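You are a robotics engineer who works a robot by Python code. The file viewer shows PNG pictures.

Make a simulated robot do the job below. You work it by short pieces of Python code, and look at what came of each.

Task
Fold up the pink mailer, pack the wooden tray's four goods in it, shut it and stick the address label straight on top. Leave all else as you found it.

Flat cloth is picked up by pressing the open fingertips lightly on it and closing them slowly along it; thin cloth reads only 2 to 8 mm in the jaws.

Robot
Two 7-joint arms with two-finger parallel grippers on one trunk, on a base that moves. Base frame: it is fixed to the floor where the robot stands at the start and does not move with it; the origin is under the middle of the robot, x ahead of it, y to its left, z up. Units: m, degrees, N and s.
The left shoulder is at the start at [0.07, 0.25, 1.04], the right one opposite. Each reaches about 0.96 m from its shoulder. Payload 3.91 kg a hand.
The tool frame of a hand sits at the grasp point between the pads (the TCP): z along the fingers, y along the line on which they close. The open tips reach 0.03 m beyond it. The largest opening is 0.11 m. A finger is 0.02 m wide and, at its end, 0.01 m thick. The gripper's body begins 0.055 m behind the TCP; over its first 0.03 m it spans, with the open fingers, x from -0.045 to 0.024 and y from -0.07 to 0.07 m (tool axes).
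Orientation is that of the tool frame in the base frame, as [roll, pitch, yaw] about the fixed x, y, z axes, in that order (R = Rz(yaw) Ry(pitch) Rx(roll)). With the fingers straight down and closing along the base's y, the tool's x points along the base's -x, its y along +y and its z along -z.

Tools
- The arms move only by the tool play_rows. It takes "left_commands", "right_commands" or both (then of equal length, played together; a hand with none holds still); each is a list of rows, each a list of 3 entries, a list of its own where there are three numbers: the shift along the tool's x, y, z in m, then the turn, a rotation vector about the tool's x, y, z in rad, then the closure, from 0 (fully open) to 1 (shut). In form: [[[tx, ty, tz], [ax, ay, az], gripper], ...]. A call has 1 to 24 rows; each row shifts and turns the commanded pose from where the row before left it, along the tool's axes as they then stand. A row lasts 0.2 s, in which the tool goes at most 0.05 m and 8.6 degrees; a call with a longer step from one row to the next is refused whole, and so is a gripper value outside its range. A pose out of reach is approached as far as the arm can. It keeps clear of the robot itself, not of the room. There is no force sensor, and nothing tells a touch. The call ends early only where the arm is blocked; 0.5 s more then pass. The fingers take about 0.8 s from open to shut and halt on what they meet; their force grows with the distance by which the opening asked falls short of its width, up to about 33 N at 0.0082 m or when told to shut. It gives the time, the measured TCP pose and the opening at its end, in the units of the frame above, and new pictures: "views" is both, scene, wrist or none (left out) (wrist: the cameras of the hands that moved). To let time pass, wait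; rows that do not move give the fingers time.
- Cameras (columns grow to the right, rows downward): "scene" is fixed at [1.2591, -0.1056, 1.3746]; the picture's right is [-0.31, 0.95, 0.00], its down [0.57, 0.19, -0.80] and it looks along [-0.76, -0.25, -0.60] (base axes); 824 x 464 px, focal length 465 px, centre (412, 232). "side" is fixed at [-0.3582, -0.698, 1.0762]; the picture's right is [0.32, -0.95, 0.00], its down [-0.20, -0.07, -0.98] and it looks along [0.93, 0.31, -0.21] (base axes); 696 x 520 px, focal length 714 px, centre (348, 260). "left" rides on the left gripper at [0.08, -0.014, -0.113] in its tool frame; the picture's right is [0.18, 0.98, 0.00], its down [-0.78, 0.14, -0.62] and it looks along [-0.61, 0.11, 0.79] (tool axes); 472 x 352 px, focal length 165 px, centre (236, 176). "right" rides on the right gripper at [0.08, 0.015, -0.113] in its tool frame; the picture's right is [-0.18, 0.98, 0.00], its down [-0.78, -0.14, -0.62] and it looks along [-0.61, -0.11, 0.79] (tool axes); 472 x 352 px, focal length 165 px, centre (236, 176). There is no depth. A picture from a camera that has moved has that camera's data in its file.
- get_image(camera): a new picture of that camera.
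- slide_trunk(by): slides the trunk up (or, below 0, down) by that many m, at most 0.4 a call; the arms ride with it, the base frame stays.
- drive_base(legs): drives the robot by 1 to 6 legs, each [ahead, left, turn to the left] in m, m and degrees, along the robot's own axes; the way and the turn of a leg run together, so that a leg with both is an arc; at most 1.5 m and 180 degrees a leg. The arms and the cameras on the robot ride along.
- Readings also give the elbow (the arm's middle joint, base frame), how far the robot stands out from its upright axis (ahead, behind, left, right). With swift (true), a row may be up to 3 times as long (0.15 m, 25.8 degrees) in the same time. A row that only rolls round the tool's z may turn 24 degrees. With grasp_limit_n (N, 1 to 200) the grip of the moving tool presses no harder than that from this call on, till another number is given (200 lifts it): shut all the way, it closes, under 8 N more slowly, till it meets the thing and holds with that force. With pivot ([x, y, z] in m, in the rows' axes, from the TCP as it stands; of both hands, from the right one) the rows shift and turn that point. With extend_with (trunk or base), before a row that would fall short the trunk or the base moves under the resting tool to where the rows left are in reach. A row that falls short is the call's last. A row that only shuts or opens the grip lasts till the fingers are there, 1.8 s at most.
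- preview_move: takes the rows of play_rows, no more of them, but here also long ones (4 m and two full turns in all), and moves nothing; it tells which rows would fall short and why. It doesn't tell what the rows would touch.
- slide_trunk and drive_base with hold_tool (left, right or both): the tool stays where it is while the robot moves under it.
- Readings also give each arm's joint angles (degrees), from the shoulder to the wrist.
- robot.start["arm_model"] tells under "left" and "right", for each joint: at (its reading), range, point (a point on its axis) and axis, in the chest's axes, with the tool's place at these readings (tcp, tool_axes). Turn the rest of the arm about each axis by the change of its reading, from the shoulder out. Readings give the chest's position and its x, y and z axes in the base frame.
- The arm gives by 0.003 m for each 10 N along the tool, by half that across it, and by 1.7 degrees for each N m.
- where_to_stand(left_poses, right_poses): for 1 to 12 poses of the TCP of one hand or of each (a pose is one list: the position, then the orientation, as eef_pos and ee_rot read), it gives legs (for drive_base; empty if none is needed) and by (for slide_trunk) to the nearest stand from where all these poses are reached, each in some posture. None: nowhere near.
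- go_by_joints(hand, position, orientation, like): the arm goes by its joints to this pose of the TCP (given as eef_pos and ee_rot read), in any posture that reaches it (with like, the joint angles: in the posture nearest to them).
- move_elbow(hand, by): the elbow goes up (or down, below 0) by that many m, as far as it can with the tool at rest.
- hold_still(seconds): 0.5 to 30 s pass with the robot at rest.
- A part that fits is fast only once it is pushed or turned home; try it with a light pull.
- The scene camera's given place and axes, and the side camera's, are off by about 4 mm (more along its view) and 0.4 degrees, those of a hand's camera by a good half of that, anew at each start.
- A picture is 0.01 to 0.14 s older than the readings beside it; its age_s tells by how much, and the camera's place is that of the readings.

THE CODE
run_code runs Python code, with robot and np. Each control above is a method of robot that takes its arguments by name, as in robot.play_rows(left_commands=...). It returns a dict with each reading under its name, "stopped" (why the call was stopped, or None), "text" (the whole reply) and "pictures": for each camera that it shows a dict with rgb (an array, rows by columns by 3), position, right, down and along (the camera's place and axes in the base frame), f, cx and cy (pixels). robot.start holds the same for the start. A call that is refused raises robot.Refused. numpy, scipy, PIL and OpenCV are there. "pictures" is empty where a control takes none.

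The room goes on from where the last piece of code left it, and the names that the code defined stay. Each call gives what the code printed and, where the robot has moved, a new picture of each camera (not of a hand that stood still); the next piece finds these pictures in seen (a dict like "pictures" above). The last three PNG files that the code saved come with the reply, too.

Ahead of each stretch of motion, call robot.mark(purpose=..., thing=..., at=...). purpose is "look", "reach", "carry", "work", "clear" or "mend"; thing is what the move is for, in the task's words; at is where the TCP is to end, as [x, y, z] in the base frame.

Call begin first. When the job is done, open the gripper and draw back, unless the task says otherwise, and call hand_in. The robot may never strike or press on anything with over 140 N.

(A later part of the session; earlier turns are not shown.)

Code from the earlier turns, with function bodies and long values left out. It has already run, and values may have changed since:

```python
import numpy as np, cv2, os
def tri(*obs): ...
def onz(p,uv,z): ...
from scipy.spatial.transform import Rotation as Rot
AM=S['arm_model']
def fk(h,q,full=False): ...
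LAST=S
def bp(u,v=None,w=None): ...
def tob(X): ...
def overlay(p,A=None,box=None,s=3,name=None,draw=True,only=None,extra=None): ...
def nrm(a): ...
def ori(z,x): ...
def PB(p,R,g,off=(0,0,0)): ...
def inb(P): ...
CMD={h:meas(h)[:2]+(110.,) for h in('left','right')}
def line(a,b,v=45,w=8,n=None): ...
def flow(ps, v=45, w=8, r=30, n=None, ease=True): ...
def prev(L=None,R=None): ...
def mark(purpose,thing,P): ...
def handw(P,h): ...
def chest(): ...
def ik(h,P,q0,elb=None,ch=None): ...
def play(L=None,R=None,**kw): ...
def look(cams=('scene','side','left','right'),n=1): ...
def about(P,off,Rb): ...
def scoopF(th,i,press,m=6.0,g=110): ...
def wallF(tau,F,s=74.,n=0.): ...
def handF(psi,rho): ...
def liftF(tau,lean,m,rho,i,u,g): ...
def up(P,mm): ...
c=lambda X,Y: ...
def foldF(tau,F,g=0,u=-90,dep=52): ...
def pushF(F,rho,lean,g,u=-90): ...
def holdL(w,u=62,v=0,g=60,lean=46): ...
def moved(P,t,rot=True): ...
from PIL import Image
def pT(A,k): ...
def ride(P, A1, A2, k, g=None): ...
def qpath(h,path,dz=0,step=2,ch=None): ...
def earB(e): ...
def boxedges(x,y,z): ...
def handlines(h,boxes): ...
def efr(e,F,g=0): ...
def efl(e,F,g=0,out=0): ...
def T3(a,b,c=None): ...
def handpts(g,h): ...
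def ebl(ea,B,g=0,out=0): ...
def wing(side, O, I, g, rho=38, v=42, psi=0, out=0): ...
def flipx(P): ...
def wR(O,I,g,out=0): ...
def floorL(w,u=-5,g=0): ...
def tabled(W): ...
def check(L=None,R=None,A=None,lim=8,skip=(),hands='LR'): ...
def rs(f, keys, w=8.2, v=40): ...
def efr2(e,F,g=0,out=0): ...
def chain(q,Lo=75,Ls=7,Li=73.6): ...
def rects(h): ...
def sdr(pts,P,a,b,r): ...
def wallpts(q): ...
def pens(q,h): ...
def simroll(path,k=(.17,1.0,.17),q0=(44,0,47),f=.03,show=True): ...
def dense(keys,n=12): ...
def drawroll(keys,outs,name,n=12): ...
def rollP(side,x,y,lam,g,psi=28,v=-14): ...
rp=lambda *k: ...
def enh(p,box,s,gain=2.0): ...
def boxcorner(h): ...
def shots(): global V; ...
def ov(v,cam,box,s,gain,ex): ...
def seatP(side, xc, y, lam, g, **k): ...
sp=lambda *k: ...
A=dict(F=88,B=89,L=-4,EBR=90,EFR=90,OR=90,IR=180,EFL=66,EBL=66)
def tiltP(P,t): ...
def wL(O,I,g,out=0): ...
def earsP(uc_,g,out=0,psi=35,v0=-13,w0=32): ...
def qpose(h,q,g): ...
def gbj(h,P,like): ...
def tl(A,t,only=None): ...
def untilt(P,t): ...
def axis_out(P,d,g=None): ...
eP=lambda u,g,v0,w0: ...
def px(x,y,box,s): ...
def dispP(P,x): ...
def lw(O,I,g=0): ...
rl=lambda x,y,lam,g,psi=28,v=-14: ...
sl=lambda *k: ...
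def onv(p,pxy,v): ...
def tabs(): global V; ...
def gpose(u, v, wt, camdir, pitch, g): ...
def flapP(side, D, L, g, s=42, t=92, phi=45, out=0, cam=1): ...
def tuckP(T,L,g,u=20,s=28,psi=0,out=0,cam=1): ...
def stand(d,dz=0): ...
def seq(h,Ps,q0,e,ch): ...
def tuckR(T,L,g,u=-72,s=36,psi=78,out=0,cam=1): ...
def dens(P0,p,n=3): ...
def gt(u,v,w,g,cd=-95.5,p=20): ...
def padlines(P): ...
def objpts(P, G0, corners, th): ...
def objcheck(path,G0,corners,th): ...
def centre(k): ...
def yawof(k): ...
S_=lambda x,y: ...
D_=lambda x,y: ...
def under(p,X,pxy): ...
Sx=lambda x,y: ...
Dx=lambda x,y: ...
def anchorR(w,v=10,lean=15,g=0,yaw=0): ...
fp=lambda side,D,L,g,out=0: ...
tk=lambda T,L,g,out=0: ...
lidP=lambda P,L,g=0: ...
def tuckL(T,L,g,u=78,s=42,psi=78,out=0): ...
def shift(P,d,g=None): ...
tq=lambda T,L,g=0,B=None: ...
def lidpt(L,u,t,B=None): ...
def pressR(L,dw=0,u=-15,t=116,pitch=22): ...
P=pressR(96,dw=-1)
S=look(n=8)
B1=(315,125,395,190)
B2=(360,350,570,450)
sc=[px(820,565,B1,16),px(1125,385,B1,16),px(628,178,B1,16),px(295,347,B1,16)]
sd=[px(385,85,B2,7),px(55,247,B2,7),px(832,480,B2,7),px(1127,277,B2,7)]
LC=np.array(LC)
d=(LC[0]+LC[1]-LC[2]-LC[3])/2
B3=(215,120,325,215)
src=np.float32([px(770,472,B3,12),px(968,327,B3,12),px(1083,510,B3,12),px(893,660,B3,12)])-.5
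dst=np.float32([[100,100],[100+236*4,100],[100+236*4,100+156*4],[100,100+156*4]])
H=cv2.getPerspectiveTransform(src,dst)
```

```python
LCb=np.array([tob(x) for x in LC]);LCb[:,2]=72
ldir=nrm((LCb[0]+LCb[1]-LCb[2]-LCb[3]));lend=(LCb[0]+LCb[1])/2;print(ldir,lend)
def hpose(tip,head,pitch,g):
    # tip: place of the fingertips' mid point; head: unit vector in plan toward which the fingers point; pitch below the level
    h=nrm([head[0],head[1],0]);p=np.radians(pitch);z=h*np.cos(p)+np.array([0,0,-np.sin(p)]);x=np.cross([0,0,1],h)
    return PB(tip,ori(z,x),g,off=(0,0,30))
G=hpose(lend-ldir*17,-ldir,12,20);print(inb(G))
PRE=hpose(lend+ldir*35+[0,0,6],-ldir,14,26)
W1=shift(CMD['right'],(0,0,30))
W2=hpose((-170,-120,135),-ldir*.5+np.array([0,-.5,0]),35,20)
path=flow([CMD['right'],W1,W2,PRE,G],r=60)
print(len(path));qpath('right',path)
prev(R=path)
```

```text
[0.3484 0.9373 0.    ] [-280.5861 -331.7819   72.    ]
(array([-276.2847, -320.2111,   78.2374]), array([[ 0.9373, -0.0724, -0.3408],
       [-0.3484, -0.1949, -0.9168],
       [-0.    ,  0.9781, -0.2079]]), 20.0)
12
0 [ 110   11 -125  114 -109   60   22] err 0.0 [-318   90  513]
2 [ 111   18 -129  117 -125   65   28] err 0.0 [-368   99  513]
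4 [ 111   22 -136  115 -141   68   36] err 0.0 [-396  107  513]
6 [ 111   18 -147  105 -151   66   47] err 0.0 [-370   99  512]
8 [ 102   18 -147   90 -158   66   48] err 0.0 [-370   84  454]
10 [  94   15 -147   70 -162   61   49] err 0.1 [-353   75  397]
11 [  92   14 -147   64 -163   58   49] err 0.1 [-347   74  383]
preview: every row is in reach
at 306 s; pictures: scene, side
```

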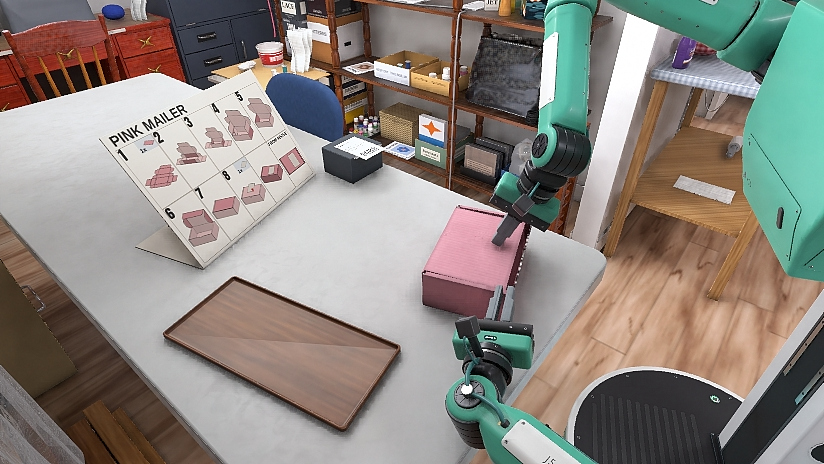

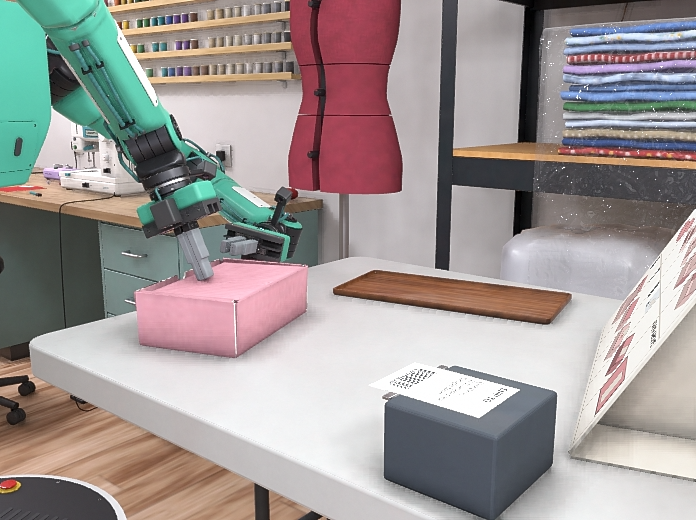

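```python
ch=chest()
LAYs=[hpose((-19.5,35,130),(0,-1),p,0) for p in(25,)]+[hpose((-19.5,35,86),(0,-1),p,0) for p in(20,)]+[hpose((-19.5,70,98),(0,-1),20,10)]
for e in(.12,.05,0,-.05,-.1,-.15):
    print(e);seq('right',[PRE,G,hpose(lend-ldir*27+[0,0,42],-ldir,25,0)]+LAYs,[92,14,-130,64,-140,58,49],e,ch)
```

```text
0.12
   [  96   16 -147   77 -162   65   50] err 0.0 [-359   77  412]
   [  92   14 -147   64 -163   58   49] err 0.1 [-347   74  383]
   [ 100   16 -147   66 -144   46   34] err 0.0 [-359   80  442]
   [ 109   -5 -136  126 -146   94   61] err 0.0 [-211   91  506]
   [ 108  -18 -147  122 -145   94   75] err 0.0 [-128  111  491]
   [ 112  -23 -146  126 -139   96   80] err 0.0 [-94 132 506]
0.05
   [  96   16 -147   77 -162   65   50] err 0.0 [-359   77  412]
   [  92   14 -147   64 -163   58   49] err 0.0 [-347   74  383]
   [  99   17 -144   66 -145   47   33] err 0.0 [-367   81  436]
   [  99    5 -127  126 -154  102   47] err 0.0 [-275   71  436]
   [  99   -6 -139  122 -155  102   61] err 0.0 [-206   77  436]
   [  99   -8 -137  126 -152  108   63] err 0.0 [-191   80  436]
0
   [  94   19 -142   77 -164   66   46] err 0.0 [-375   80  401]
   [  92   14 -147   64 -163   58   49] err 0.0 [-347   74  383]
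   [  91   25 -124   66 -154   53   20] err 0.0 [-412   91  387]
   [  91   10 -121  126 -160  105   38] err 0.0 [-308   69  386]
   [  92    2 -132  122 -163  106   50] err 0.0 [-257   68  386]
   [  92    0 -132  126 -161  112   52] err 0.0 [-241   70  386]
-0.05
   [  94   19 -142   77 -164   66   46] err 0.1 [-375   80  401]
   [  91   15 -145   64 -164   59   48] err 0.0 [-354   76  378]
   [  83   29 -106   66 -161   56    9] err 0.0 [-434  104  337]
   [  87   12 -117  126 -164  107   33] err 0.0 [-324   72  358]
   [  91    3 -132  122 -164  107   48] err 0.0 [-263   68  381]
   [  89    2 -129  126 -164  113   48] err 0.0 [-258   69  367]
-0.1
   [  94   19 -142   77 -164   66   46] err 0.1 [-375   80  400]
   [  91   16 -145   64 -164   59   47] err 0.1 [-354   76  378]
   [  79   29  -99   66 -164   58    5] err 0.0 [-438  109  317]
   [  87   12 -117  126 -164  107   33] err 0.1 [-324   72  358]
   [  91    3 -132  122 -164  107   48] err 0.1 [-263   68  380]
   [  89    2 -129  126 -164  113   48] err 0.1 [-258   69  366]
-0.15
   [  94   19 -142   77 -164   66   46] err 0.2 [-375   80  400]
   [  91   16 -145   64 -164   59   47] err 0.1 [-354   76  378]
   [  79   29  -99   66 -164   58    5] err 0.1 [-438  109  317]
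   [  87   12 -117  126 -164  107   33] err 0.2 [-324   72  358]
   [  91    3 -132  122 -164  107   48] err 0.2 [-263   68  380]
   [  89    2 -129  126 -164  113   48] err 0.1 [-258   69  366]
at 306 s; pictures: none, as the robot has not moved
```

```python
rg=np.array(AM['right']['range']);print(rg.T)
def margin(h,P,q0,ch):
    rg=np.array(AM[h]['range']);best=None
    for e in np.arange(-.3,.2,.025):
        q,er,el=ik(h,P,np.array(q0,float),e,ch)
        if er<.3:
            m=np.minimum(q-rg[:,0],rg[:,1]-q).min()
            if best is None or m>best[0]: best=(m,q,el)
    return best
c,Rc=chest()
for dz in(0,-.08):
  for p in(12,16,20):
    b=margin('right',hpose(lend-ldir*17,-ldir,p,20),[92,14,-130,64,-140,58,49],(c+[0,0,dz],Rc))
    print(dz,p,None if b is None else (round(b[0]),np.round(b[1]).astype(int),np.round(b[2]).astype(int)))
print('other')
for P in [PRE,G]+LAYs:
    b=margin('right',P,[92,14,-130,64,30,-58,-130],(c,Rc));print(None if b is None else (round(b[0]),np.round(b[1]).astype(int),np.round(b[2]).astype(int)))
```

```text
[[ -66.  -23. -147.    2. -164. -115. -172.]
 [ 170.  147.  147.  144.  164.  115.  172.]]
0 12 (0, array([  92,   14, -147,   64, -163,   58,   49]), array([-347,   74,  383]))
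0 16 (3, array([  92,   16, -143,   65, -161,   56,   44]), array([-360,   77,  386]))
0 20 (6, array([  92,   19, -139,   65, -158,   53,   38]), array([-374,   80,  386]))
-0.08 12 (3, array([ 100,   19, -143,   72, -161,   60,   42]), array([-377,   84,  356]))
-0.08 16 (6, array([  99,   21, -139,   72, -158,   57,   36]), array([-390,   87,  357]))
-0.08 20 (10, array([  99,   22, -136,   72, -154,   55,   30]), array([-399,   90,  357]))
other
(23, array([  83,   27, -120,   77,    5,  -69, -149]), array([-429,  101,  337]))
(22, array([  79,   25, -116,   64,    1,  -61, -150]), array([-411,   99,  312]))
(16, array([ 102,    2, -130,  126,   29,  -99, -128]), array([-254,   75,  461]))
(10, array([  95,   -2, -136,  122,   21, -105, -125]), array([-233,   71,  411]))
(7, array([  99,   -8, -137,  126,   28, -108, -117]), array([-191,   80,  436]))
at 306 s; pictures: none, as the robot has not moved
```

```python
def jpath(h,q0,q1,g=20,n=16,ch=None):
    c,Rc=ch or chest();out=[]
    for t in np.linspace(0,1,n):
        t_,a=fk(h,np.array(q0)*(1-t)+np.array(q1)*t,True)[:2];out.append((c+Rc@t_,Rc@a,g))
    return out
def lowest(P,h='right'):
    H=np.vstack(list(handw(P,h).values()));m=(abs(H[:,0])<135)&(abs(H[:,1])<95)
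    return (round(H[m,2].min()) if m.any() else None),round(H[:,2].min())
for W1,PR in [(hpose((-110,-10,150),(0,-1),60,24),hpose(lend+ldir*60+[0,0,70],-ldir,14,24)),
              (hpose((-150,-40,170),(0,-1),60,24),hpose(lend+ldir*50+[0,0,60],-ldir,12,24)),
              (hpose((-170,-80,170),(0.2,-1),55,24),hpose(lend+ldir*50+[0,0,40],-ldir,12,24))]:
    q0,e0,_=ik('right',W1,np.array(LAST['right_joint angles']),.125,ch)
    q1,e1,_=ik('right',PR,np.array([83,27,-120,77,5,-69,-149.]),.02,ch)
    print(np.round(q0),np.round(q1),e0,e1)
    for P in jpath('right',q0,q1,n=9): print('   ',np.round(inb(P)[0]),np.round(inb(P)[1][:,2],2),np.round(inb(P)[1][:,0],2),lowest(P))
```

```text
[ 112.   29. -122.  122. -117.   66.   14.] [  95.   28. -128.   87.   12.  -73. -147.] 2.6660235713427545e-13 2.6081901021271253e-12
    [-110.    5.  176.] [ 0.   -0.5  -0.87] [ 1. -0.  0.] (140, 140)
    [-70.  30. 146.] [ 0.23 -0.23 -0.95] [0.96 0.21 0.18] (110, 110)
    [-24.  35. 145.] [ 0.5  -0.07 -0.87] [0.83 0.32 0.45] (110, 110)
    [ 14.   8. 163.] [ 0.73 -0.09 -0.68] [0.65 0.38 0.66] (130, 130)
    [ 27. -50. 186.] [ 0.84 -0.27 -0.46] [0.54 0.43 0.73] (155, 155)
    [   4. -126.  201.] [ 0.78 -0.56 -0.29] [0.58 0.45 0.68] (164, 164)
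    [ -58. -198.  198.] [ 0.52 -0.83 -0.2 ] [0.76 0.34 0.55] (164, 152)
    [-149. -244.  178.] [ 0.11 -0.97 -0.2 ] [0.94 0.04 0.33] (176, 131)
    [-250. -248.  149.] [-0.34 -0.91 -0.24] [ 0.94 -0.35  0.  ] (168, 109)
[ 113.   35. -122.  120. -115.   64.    5.] [  95.   26. -132.   85.   11.  -72. -143.] 4.579443789528348e-12 5.580512690444588e-13
    [-150.  -25.  196.] [ 0.   -0.5  -0.87] [ 1. -0.  0.] (216, 160)
    [-103.   -6.  164.] [ 0.25 -0.27 -0.93] [0.96 0.21 0.2 ] (128, 128)
    [-55.  -5. 159.] [ 0.51 -0.15 -0.85] [0.83 0.33 0.45] (123, 123)
    [-19. -33. 170.] [ 0.72 -0.18 -0.67] [0.67 0.38 0.63] (136, 136)
    [ -7. -87. 185.] [ 0.81 -0.36 -0.46] [0.58 0.43 0.69] (153, 153)
    [ -28. -155.  192.] [ 0.73 -0.62 -0.3 ] [0.63 0.43 0.64] (156, 156)
    [ -84. -217.  185.] [ 0.47 -0.86 -0.21] [0.8  0.31 0.52] (177, 140)
    [-164. -255.  165.] [ 0.09 -0.98 -0.19] [0.95 0.02 0.31] (168, 118)
    [-253. -257.  138.] [-0.34 -0.92 -0.21] [ 0.94 -0.35  0.  ] (153, 96)
[ 115.   40. -127.  118. -121.   52.   -7.] [  95.   23. -136.   83.   12.  -71. -138.] 5.76504331915221e-13 8.873150144236833e-13
    [-173.  -63.  195.] [ 0.11 -0.56 -0.82] [ 0.98  0.2  -0.  ] (282, 159)
    [-129.  -47.  163.] [ 0.34 -0.36 -0.87] [0.91 0.37 0.2 ] (126, 126)
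    [-85. -47. 156.] [ 0.56 -0.26 -0.79] [0.79 0.45 0.42] (119, 119)
    [-53. -73. 163.] [ 0.72 -0.3  -0.62] [0.68 0.48 0.56] (128, 128)
    [ -44. -120.  172.] [ 0.77 -0.46 -0.44] [0.64 0.49 0.6 ] (147, 140)
    [ -63. -177.  175.] [ 0.67 -0.68 -0.3 ] [0.7  0.44 0.56] (146, 136)
    [-111. -229.  165.] [ 0.41 -0.88 -0.22] [0.85 0.29 0.45] (179, 120)
    [-179. -259.  145.] [ 0.05 -0.98 -0.2 ] [ 0.96 -0.    0.26] (None, 98)
    [-253. -257.  118.] [-0.34 -0.92 -0.21] [ 0.94 -0.35  0.  ] (133, 76)
at 306 s; pictures: none, as the robot has not moved
```

```python
def lpose(tip,head,pitch,dl,g):
    # jaw plane tilted about the label's short axis; the fingers turned by dl within that plane (clockwise from above)
    p,R,_=inb(hpose(tip,head,pitch,g));R=R@Rot.from_euler('y',-dl,degrees=True).as_matrix()
    return PB(tip,R,g,off=(0,0,30))
print(inb(lpose(lend,-ldir,8,20,20)))
for dl in(0,15,25,35):
  for p in(5,10):
    b=margin('right',lpose(lend-ldir*15,-ldir,p,dl,20),[92,14,-130,64,-140,58,49],ch)
    print(dl,p,None if b is None else (round(b[0]),np.round(b[1]).astype(int),np.round(b[2]).astype(int)))
  for P in(lpose((-19.5,35,86),(0,-1),18,dl,0),lpose((-19.5,70,98),(0,-1),18,dl,0)):
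    b=margin('right',P,[109,-5,-136,126,-146,94,61],ch)
    print('   lay',None if b is None else (round(b[0]),np.round(b[1]).astype(int),np.round(b[2]).astype(int)))
```

```text
(array([-261.2412, -309.1902,   75.9234]), array([[ 0.7628, -0.0485, -0.6448],
       [-0.6449, -0.1305, -0.7531],
       [-0.0476,  0.9903, -0.1308]]), 20.0)
0 5 None
0 10 None
   lay (6, array([  99,   -7, -141,  121, -155,  104,   63]), array([-194,   80,  436]))
   lay (6, array([  99,   -9, -139,  125, -152,  109,   65]), array([-180,   83,  436]))
15 5 (3, array([  85,    8, -144,   51, -154,   72,   43]), array([-299,   72,  336]))
15 10 (8, array([  84,   11, -135,   53, -156,   71,   36]), array([-322,   74,  336]))
   lay (8, array([  99,  -14, -138,  113, -136,  107,   64]), array([-150,   92,  436]))
   lay (3, array([ 104,  -20, -138,  118, -128,  107,   71]), array([-113,  110,  461]))
25 5 (4, array([  77,    6, -126,   39, -160,   78,   31]), array([-284,   81,  286]))
25 10 (13, array([  81,    5, -134,   41, -149,   75,   30]), array([-281,   75,  311]))
   lay (5, array([ 100,  -18, -138,  107, -124,  109,   65]), array([-124,  102,  436]))
   lay (2, array([ 100,  -19, -135,  111, -122,  113,   68]), array([-118,  104,  436]))
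35 5 None
35 10 (14, array([  73,   -5, -133,   17, -142,   75,   20]), array([-213,   94,  261]))
   lay (1, array([ 100,  -22, -138,  100, -113,  109,   64]), array([-98, 113, 436]))
   lay (1, array([ 100,  -22, -135,  104, -111,  114,   68]), array([-97, 114, 436]))
at 306 s; pictures: none, as the robot has not moved
```

```python
DLT=8
G=lpose(lend-ldir*16+[0,0,1],-ldir,13,DLT,26)
PRE=lpose(lend+ldir*22+[0,0,5],-ldir,14,DLT,26)
W1=shift(CMD['right'],(-5,0,35))
W2=lpose((-175,-150,130),-ldir*.6+np.array([0,-.4,0]),34,4,20)
path=flow([CMD['right'],W1,W2,PRE],r=70)
print(len(path));qpath('right',path+[G])
for P in path: print(np.round(inb(P)[0]),lowest(P),round(P[2]))
prev(R=path+[G])
check(R=dens(CMD['right'],path)[3:]+[G],A=A,lim=25,hands='R')
b=margin('right',G,[92,14,-130,64,-140,58,49],ch);print(b)
```

```text
11
0 [ 110   11 -125  114 -108   60   22] err 0.0 [-320   90  513]
2 [ 111   17 -128  114 -121   66   26] err 0.0 [-360   97  513]
4 [ 111   19 -135  111 -134   68   34] err 0.0 [-374  100  513]
6 [ 111   14 -146  101 -142   67   44] err 0.0 [-345   94  513]
8 [ 102   14 -147   85 -148   68   45] err 0.0 [-342   79  454]
10 [  94   12 -147   70 -152   68   45] err 0.1 [-330   72  401]
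11 [  91   11 -147   60 -152   62   43] err 0.1 [-322   71  378]
[-19.  38. 123.] (91, 91) 0
[-47.   9. 137.] (105, 105) 4
[-76. -24. 140.] (107, 107) 8
[-105.  -57.  142.] (109, 109) 12
[-134.  -89.  144.] (116, 110) 15
[-161. -124.  141.] (127, 107) 19
[-186. -159.  133.] (121, 100) 21
[-207. -195.  120.] (143, 87) 23
[-228. -231.  105.] (121, 72) 24
[-249. -268.   91.] (103, 53) 25
[-259. -286.   84.] (91, 43) 26
preview: every row is in reach
clear: {'L-R': (134.2, 0), 'R.f-/L': (22.5, 0), 'R.wrist/B': (23.4, 29), 'R.wrist/OR': (24.3, 29)}
(np.float64(6.443785380400641), array([  88.1645,   14.2653, -138.2795,   59.8066, -157.5562,   64.1582,   38.5733]), array([-343.877 ,   74.4925,  361.4181]))
at 306 s; pictures: scene, side
```

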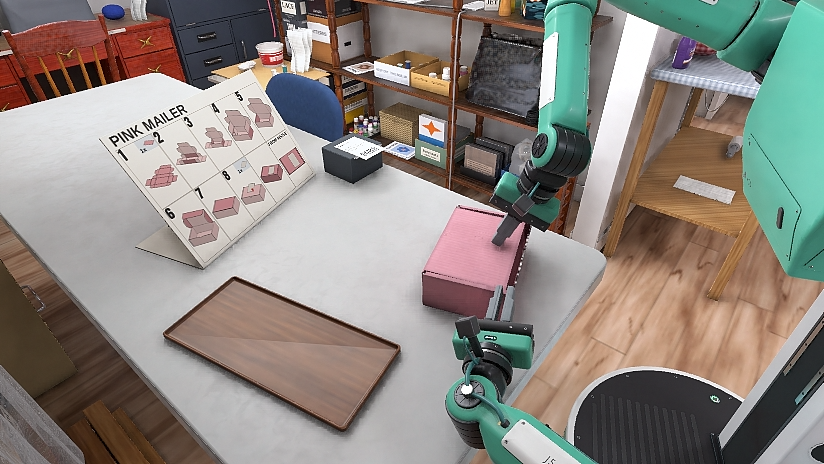

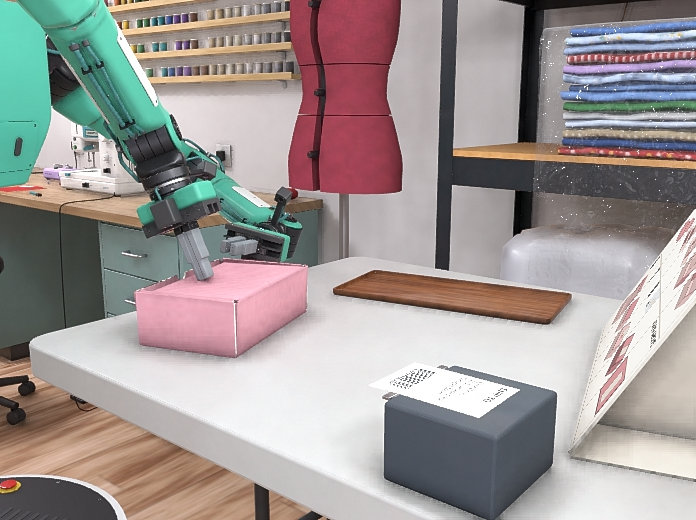

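```python
DLT=4
G=lpose(lend-ldir*16+[0,0,1],-ldir,15,DLT,26)
PRE=lpose(lend+ldir*22+[0,0,6],-ldir,17,DLT,26)
W1=shift(CMD['right'],(-5,0,35))
W2=lpose((-185,-150,130),-ldir*.6+np.array([0,-.4,0]),36,2,20)
path=flow([CMD['right'],W1,W2,PRE],r=70)
check(R=dens(CMD['right'],path)[6:]+[G],A=A,lim=40,hands='R')
print(margin('right',G,[92,14,-130,64,-140,58,49],ch))
mark('clear','lid of the pink mailer',path[1])
play(R=path[:2])
S=look(n=4)
Image.fromarray(enh(S['scene'],(400,190,560,330),7,1.0)).save('a.png')
Image.fromarray(enh(S['side'],(120,230,330,370),6,1.0)).save('b.png')
Image.fromarray(overlay(S['right'],A,s=3,only=['L','F','OR','OL'])).save('c.png')
```

```text
clear: {'L-R': (154.8, 0), 'R.f+/L': (39.4, 0), 'R.f-/L': (32.1, 0), 'R.f-/DR': (34.7, 4), 'R.f-/EBR': (37.8, 4), 'R.f-/OR': (37.3, 4), 'R.f-/IR': (36.8, 4), 'R.f-/B': (35.5, 6)}
(np.float64(1.9443029701211287), array([  87.9801,   18.11  , -134.0709,   62.8315, -162.0557,   61.0117,   36.6172]), array([-369.1745,   79.6205,  361.4703]))
right tcp [-47.1   9.6 137.5] err [0.8 0.2 0.4] ang 0.4 open 4.0 q [ 114   12 -129  115 -112   59   25] elb [-328  101  540]
at 307 s; pictures: scene, right, side, a.png, b.png, c.png
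```

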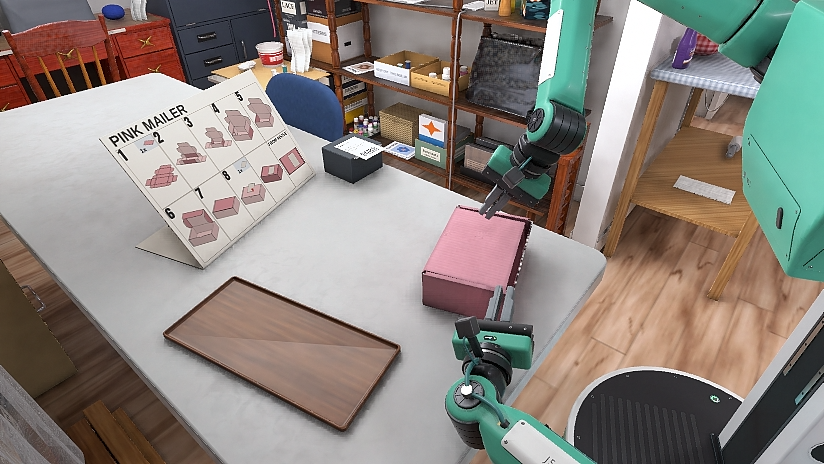

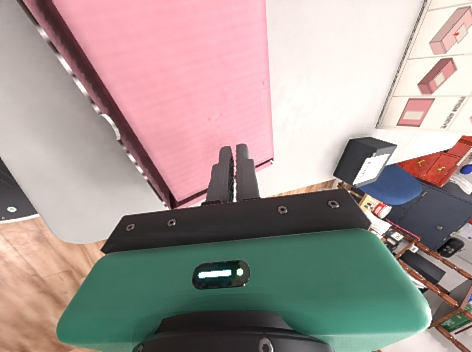

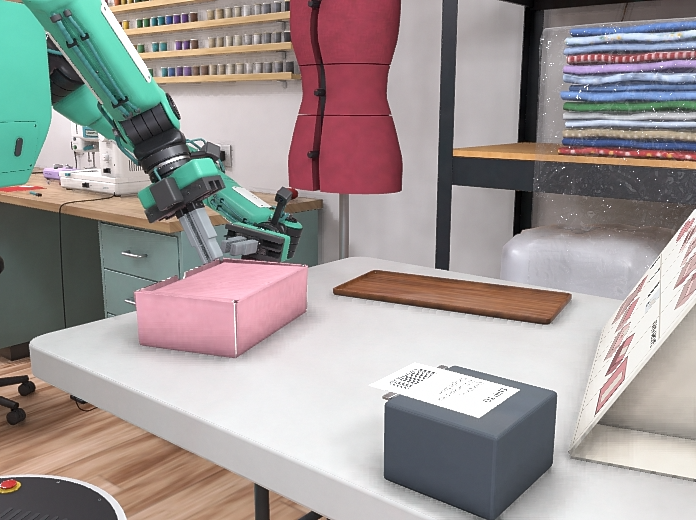

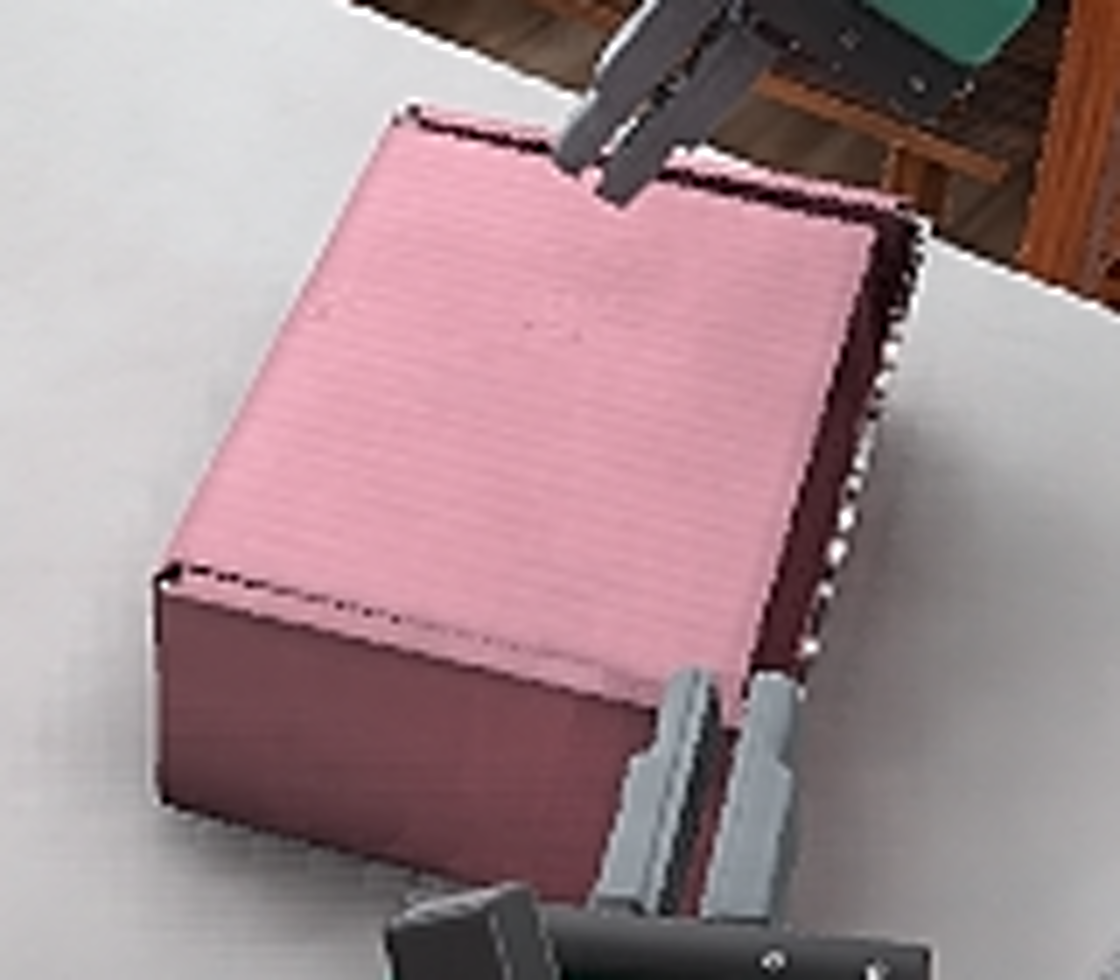

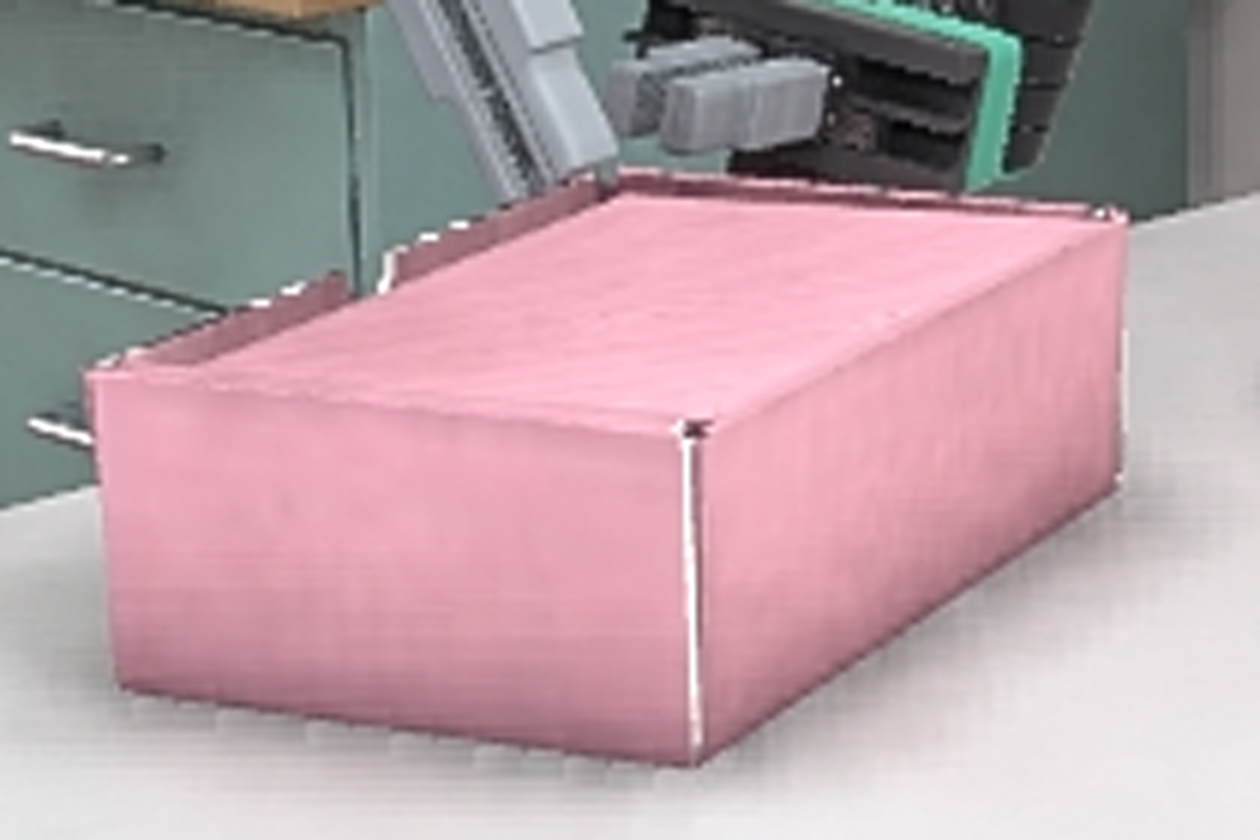

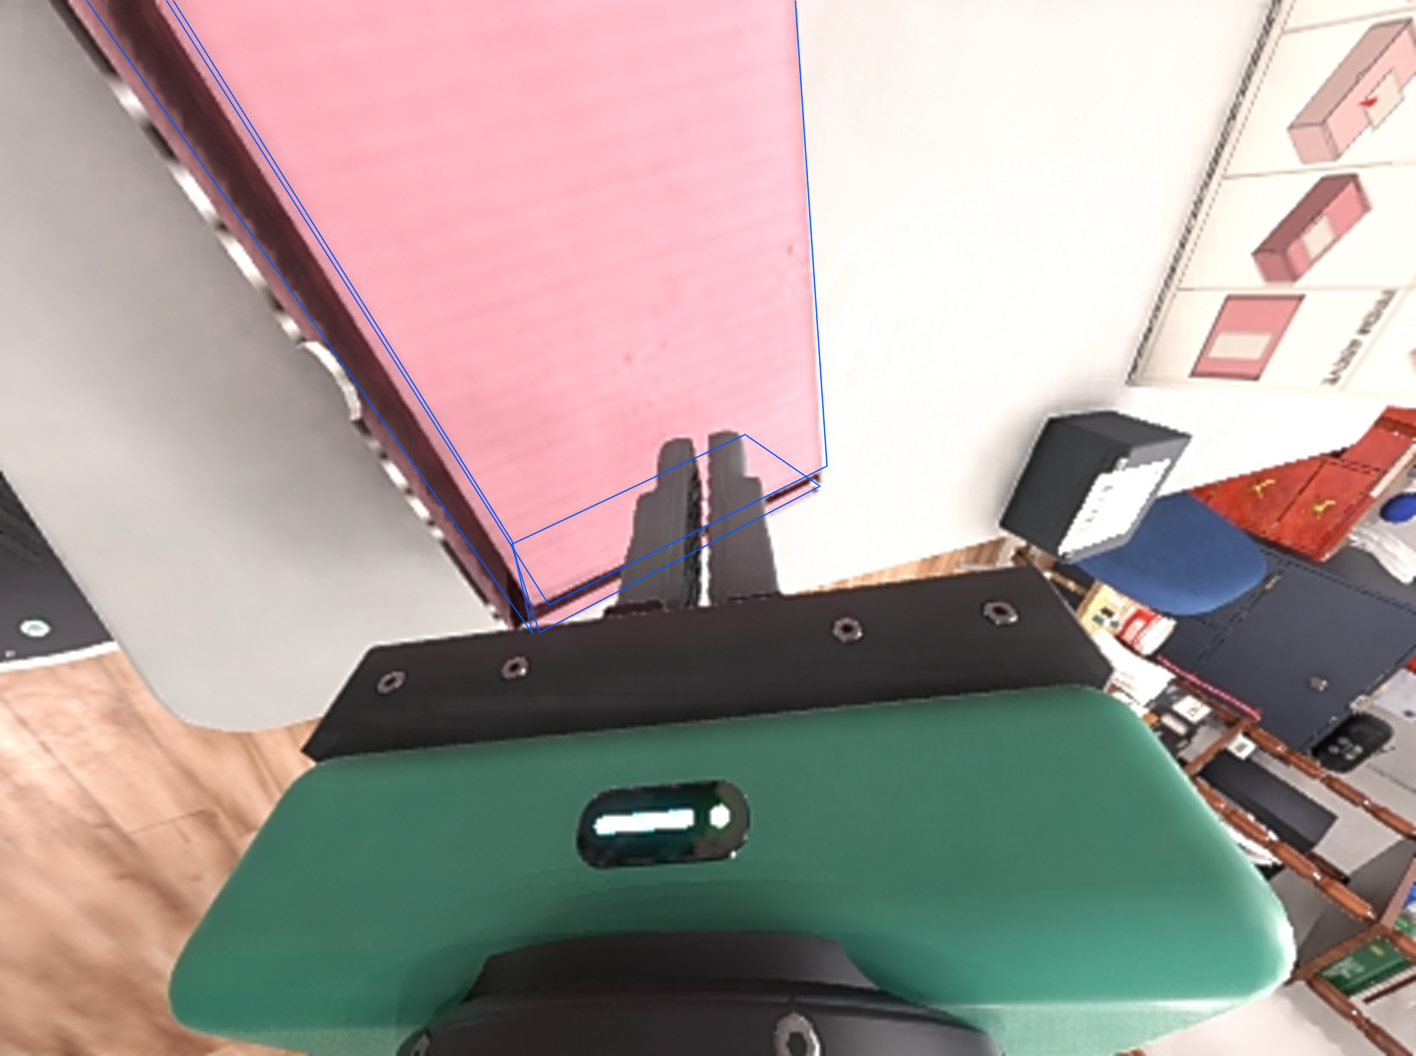

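```python
S_lid=S
path=flow([CMD['right'],W2,PRE],r=70)
prev(R=path+[G])
mark('reach','address label',G)
play(R=path)
S=look(n=4)
def labelpoly(C): return [[bp(c) for c in C]]
Image.fromarray(overlay(S['scene'],box=(315,110,475,230),s=8,draw=False,extra=labelpoly(LCb))).save('a.png')
Image.fromarray(overlay(S['side'],box=(270,300,570,470),s=5,draw=False,extra=labelpoly(LCb))).save('b.png')
Image.fromarray(overlay(S['right'],box=(140,40,400,240),s=5,draw=False,extra=labelpoly(LCb))).save('c.png')
```

```text
preview: every row is in reach
right tcp [-260.9 -284.3   86.8] err [0.1 0.8 0.1] ang 0.1 open 26.1 q [  92   20 -136   74 -160   67   38] elb [-382   81  392]
at 310 s; pictures: scene, right, side, a.png, b.png, c.png
```

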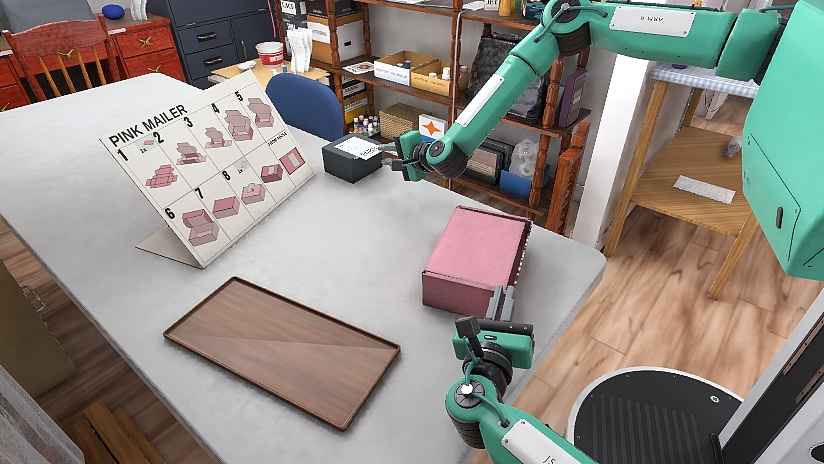

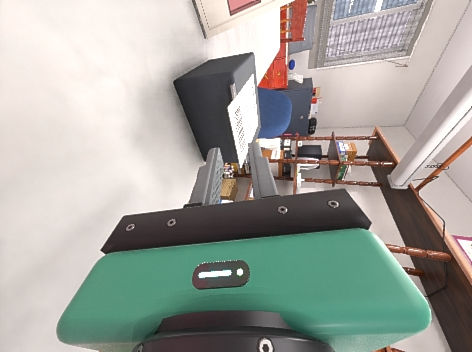

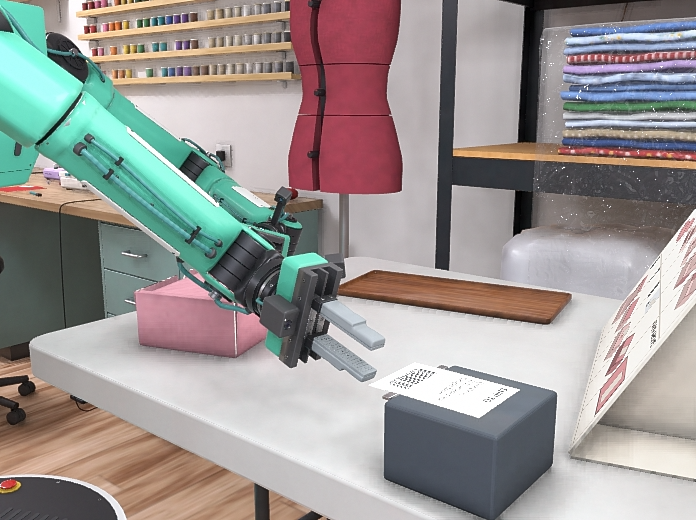

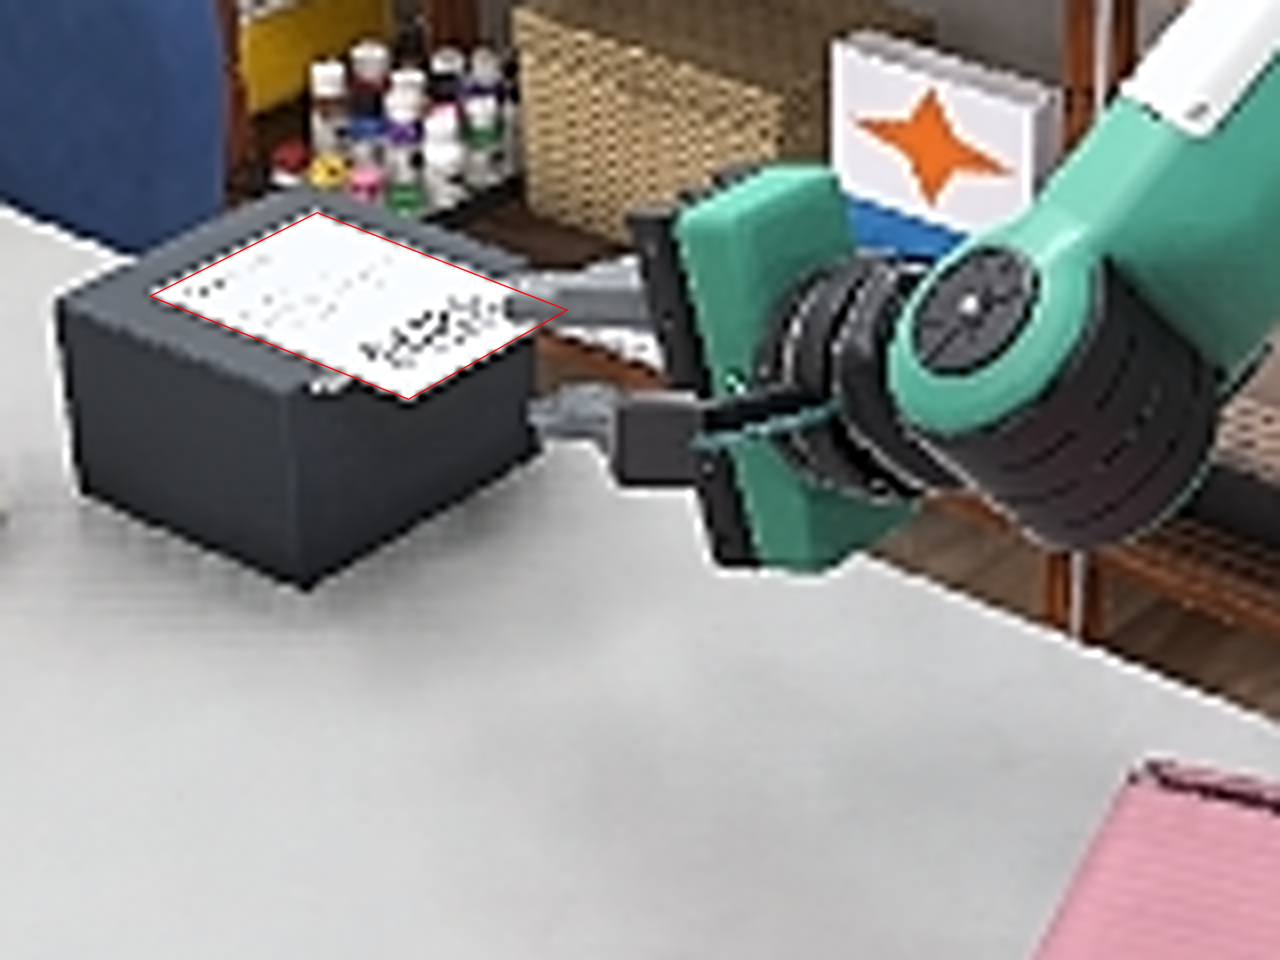

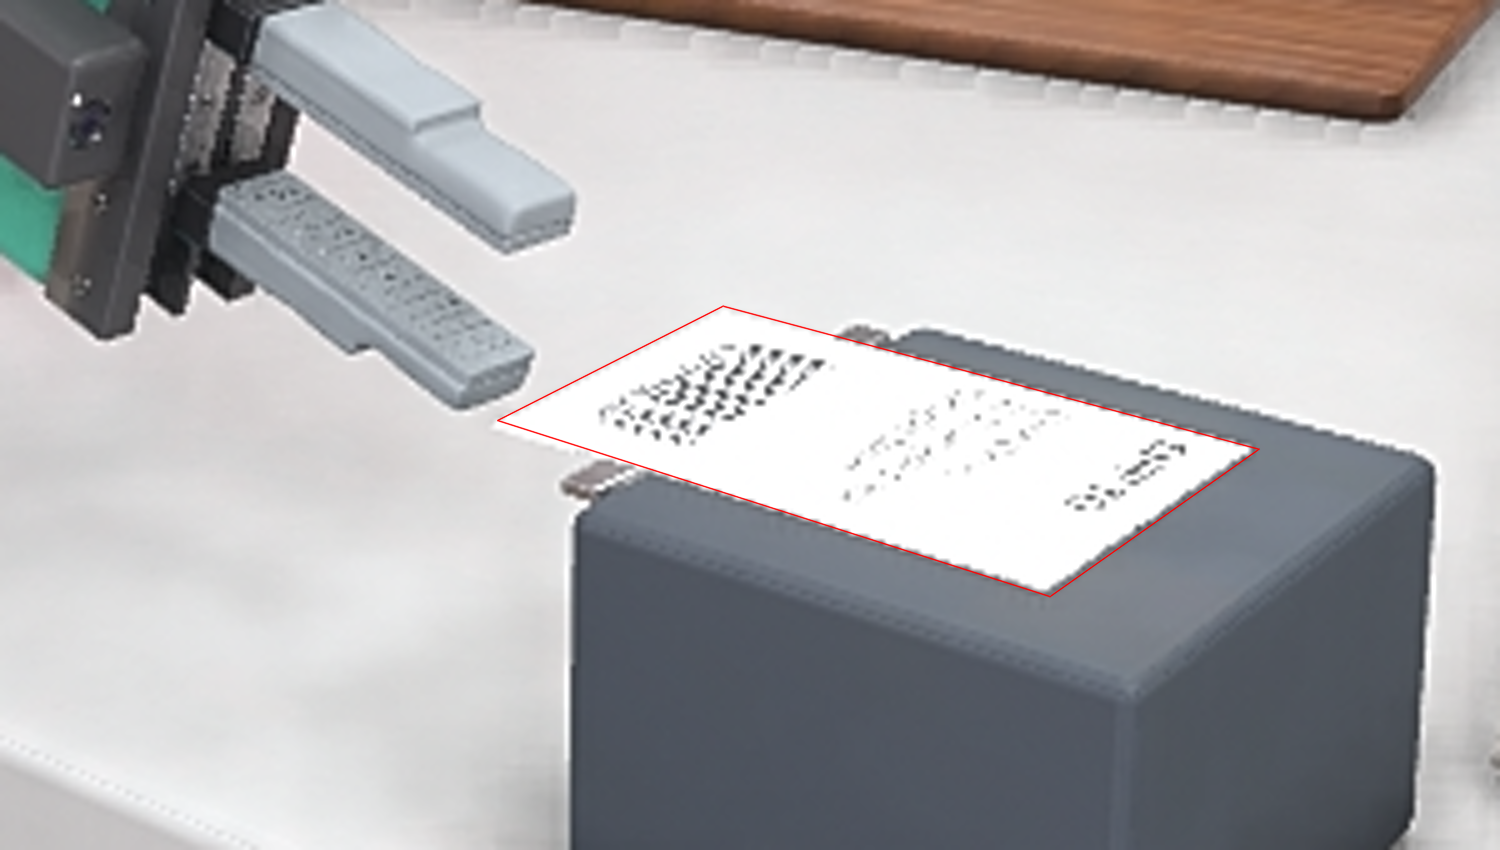

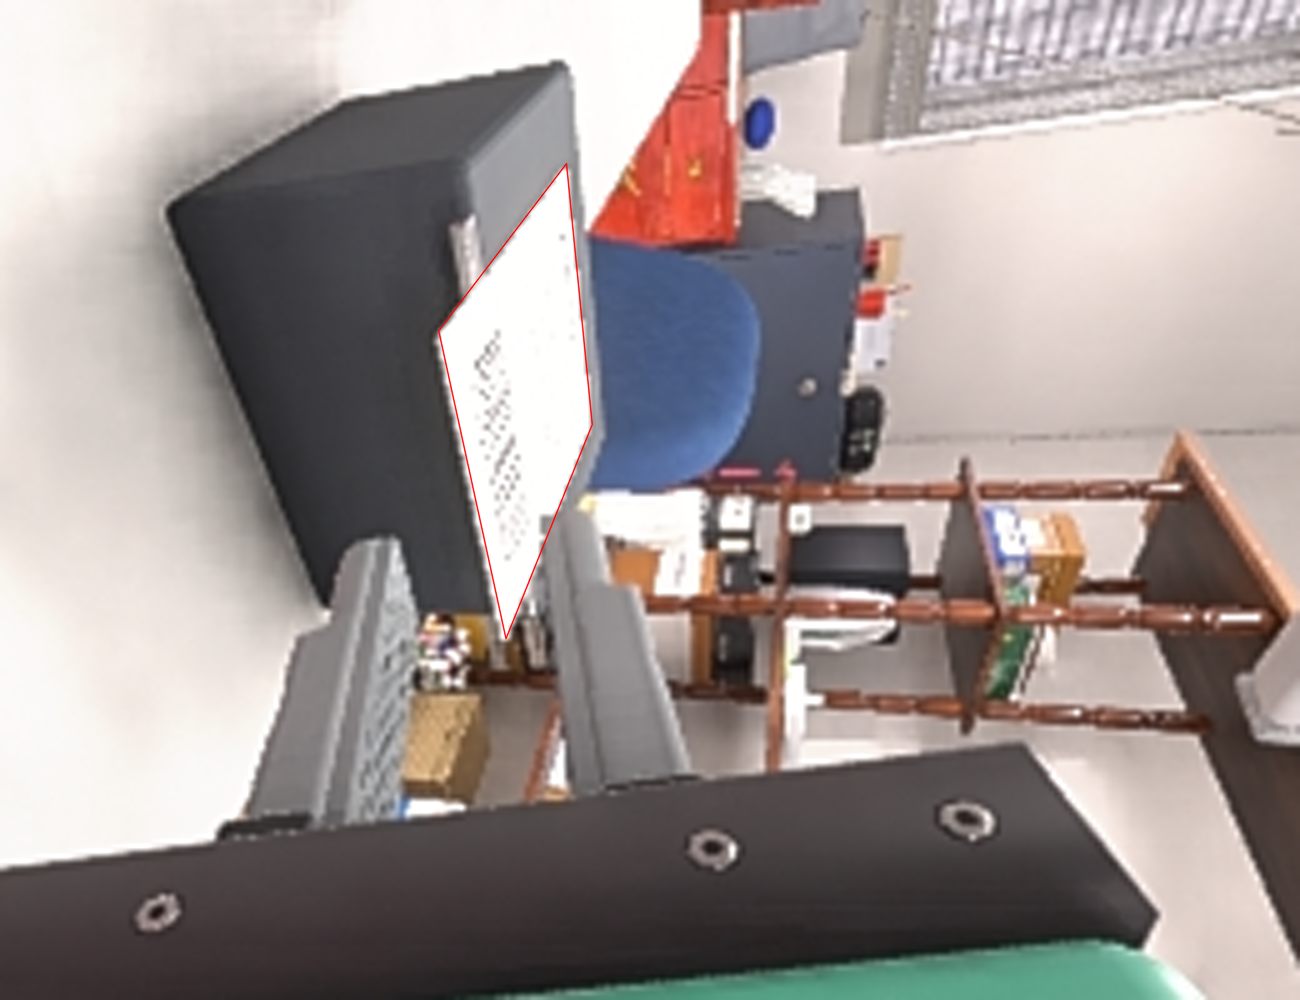

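```python
G=lpose(lend-ldir*17+[0,0,0.8],-ldir,15,DLT,26)
p1=line(CMD['right'],G,n=3)
p1[-1]=(G[0],G[1],18);p1[-2]=(p1[-2][0],p1[-2][1],23)
mark('reach','address label',G)
play(R=p1+[(G[0],G[1],8),(G[0],G[1],0)])
S=look(n=4)
Image.fromarray(overlay(S['scene'],box=(315,110,475,230),s=8,draw=False,extra=labelpoly(LCb))).save('a.png')
Image.fromarray(overlay(S['side'],box=(270,300,570,470),s=5,draw=False,extra=labelpoly(LCb))).save('b.png')
Image.fromarray(overlay(S['right'],box=(140,40,400,240),s=5,draw=False,extra=labelpoly(LCb))).save('c.png')
```

```text
right tcp [-274.4 -322.    85.5] err [ 0.1 -0.7  5. ] ang 1.0 open 0.3 q [  89   18 -136   64 -162   62   38] elb [-369   77  371]
at 312 s; pictures: scene, right, side, a.png, b.png, c.png
```

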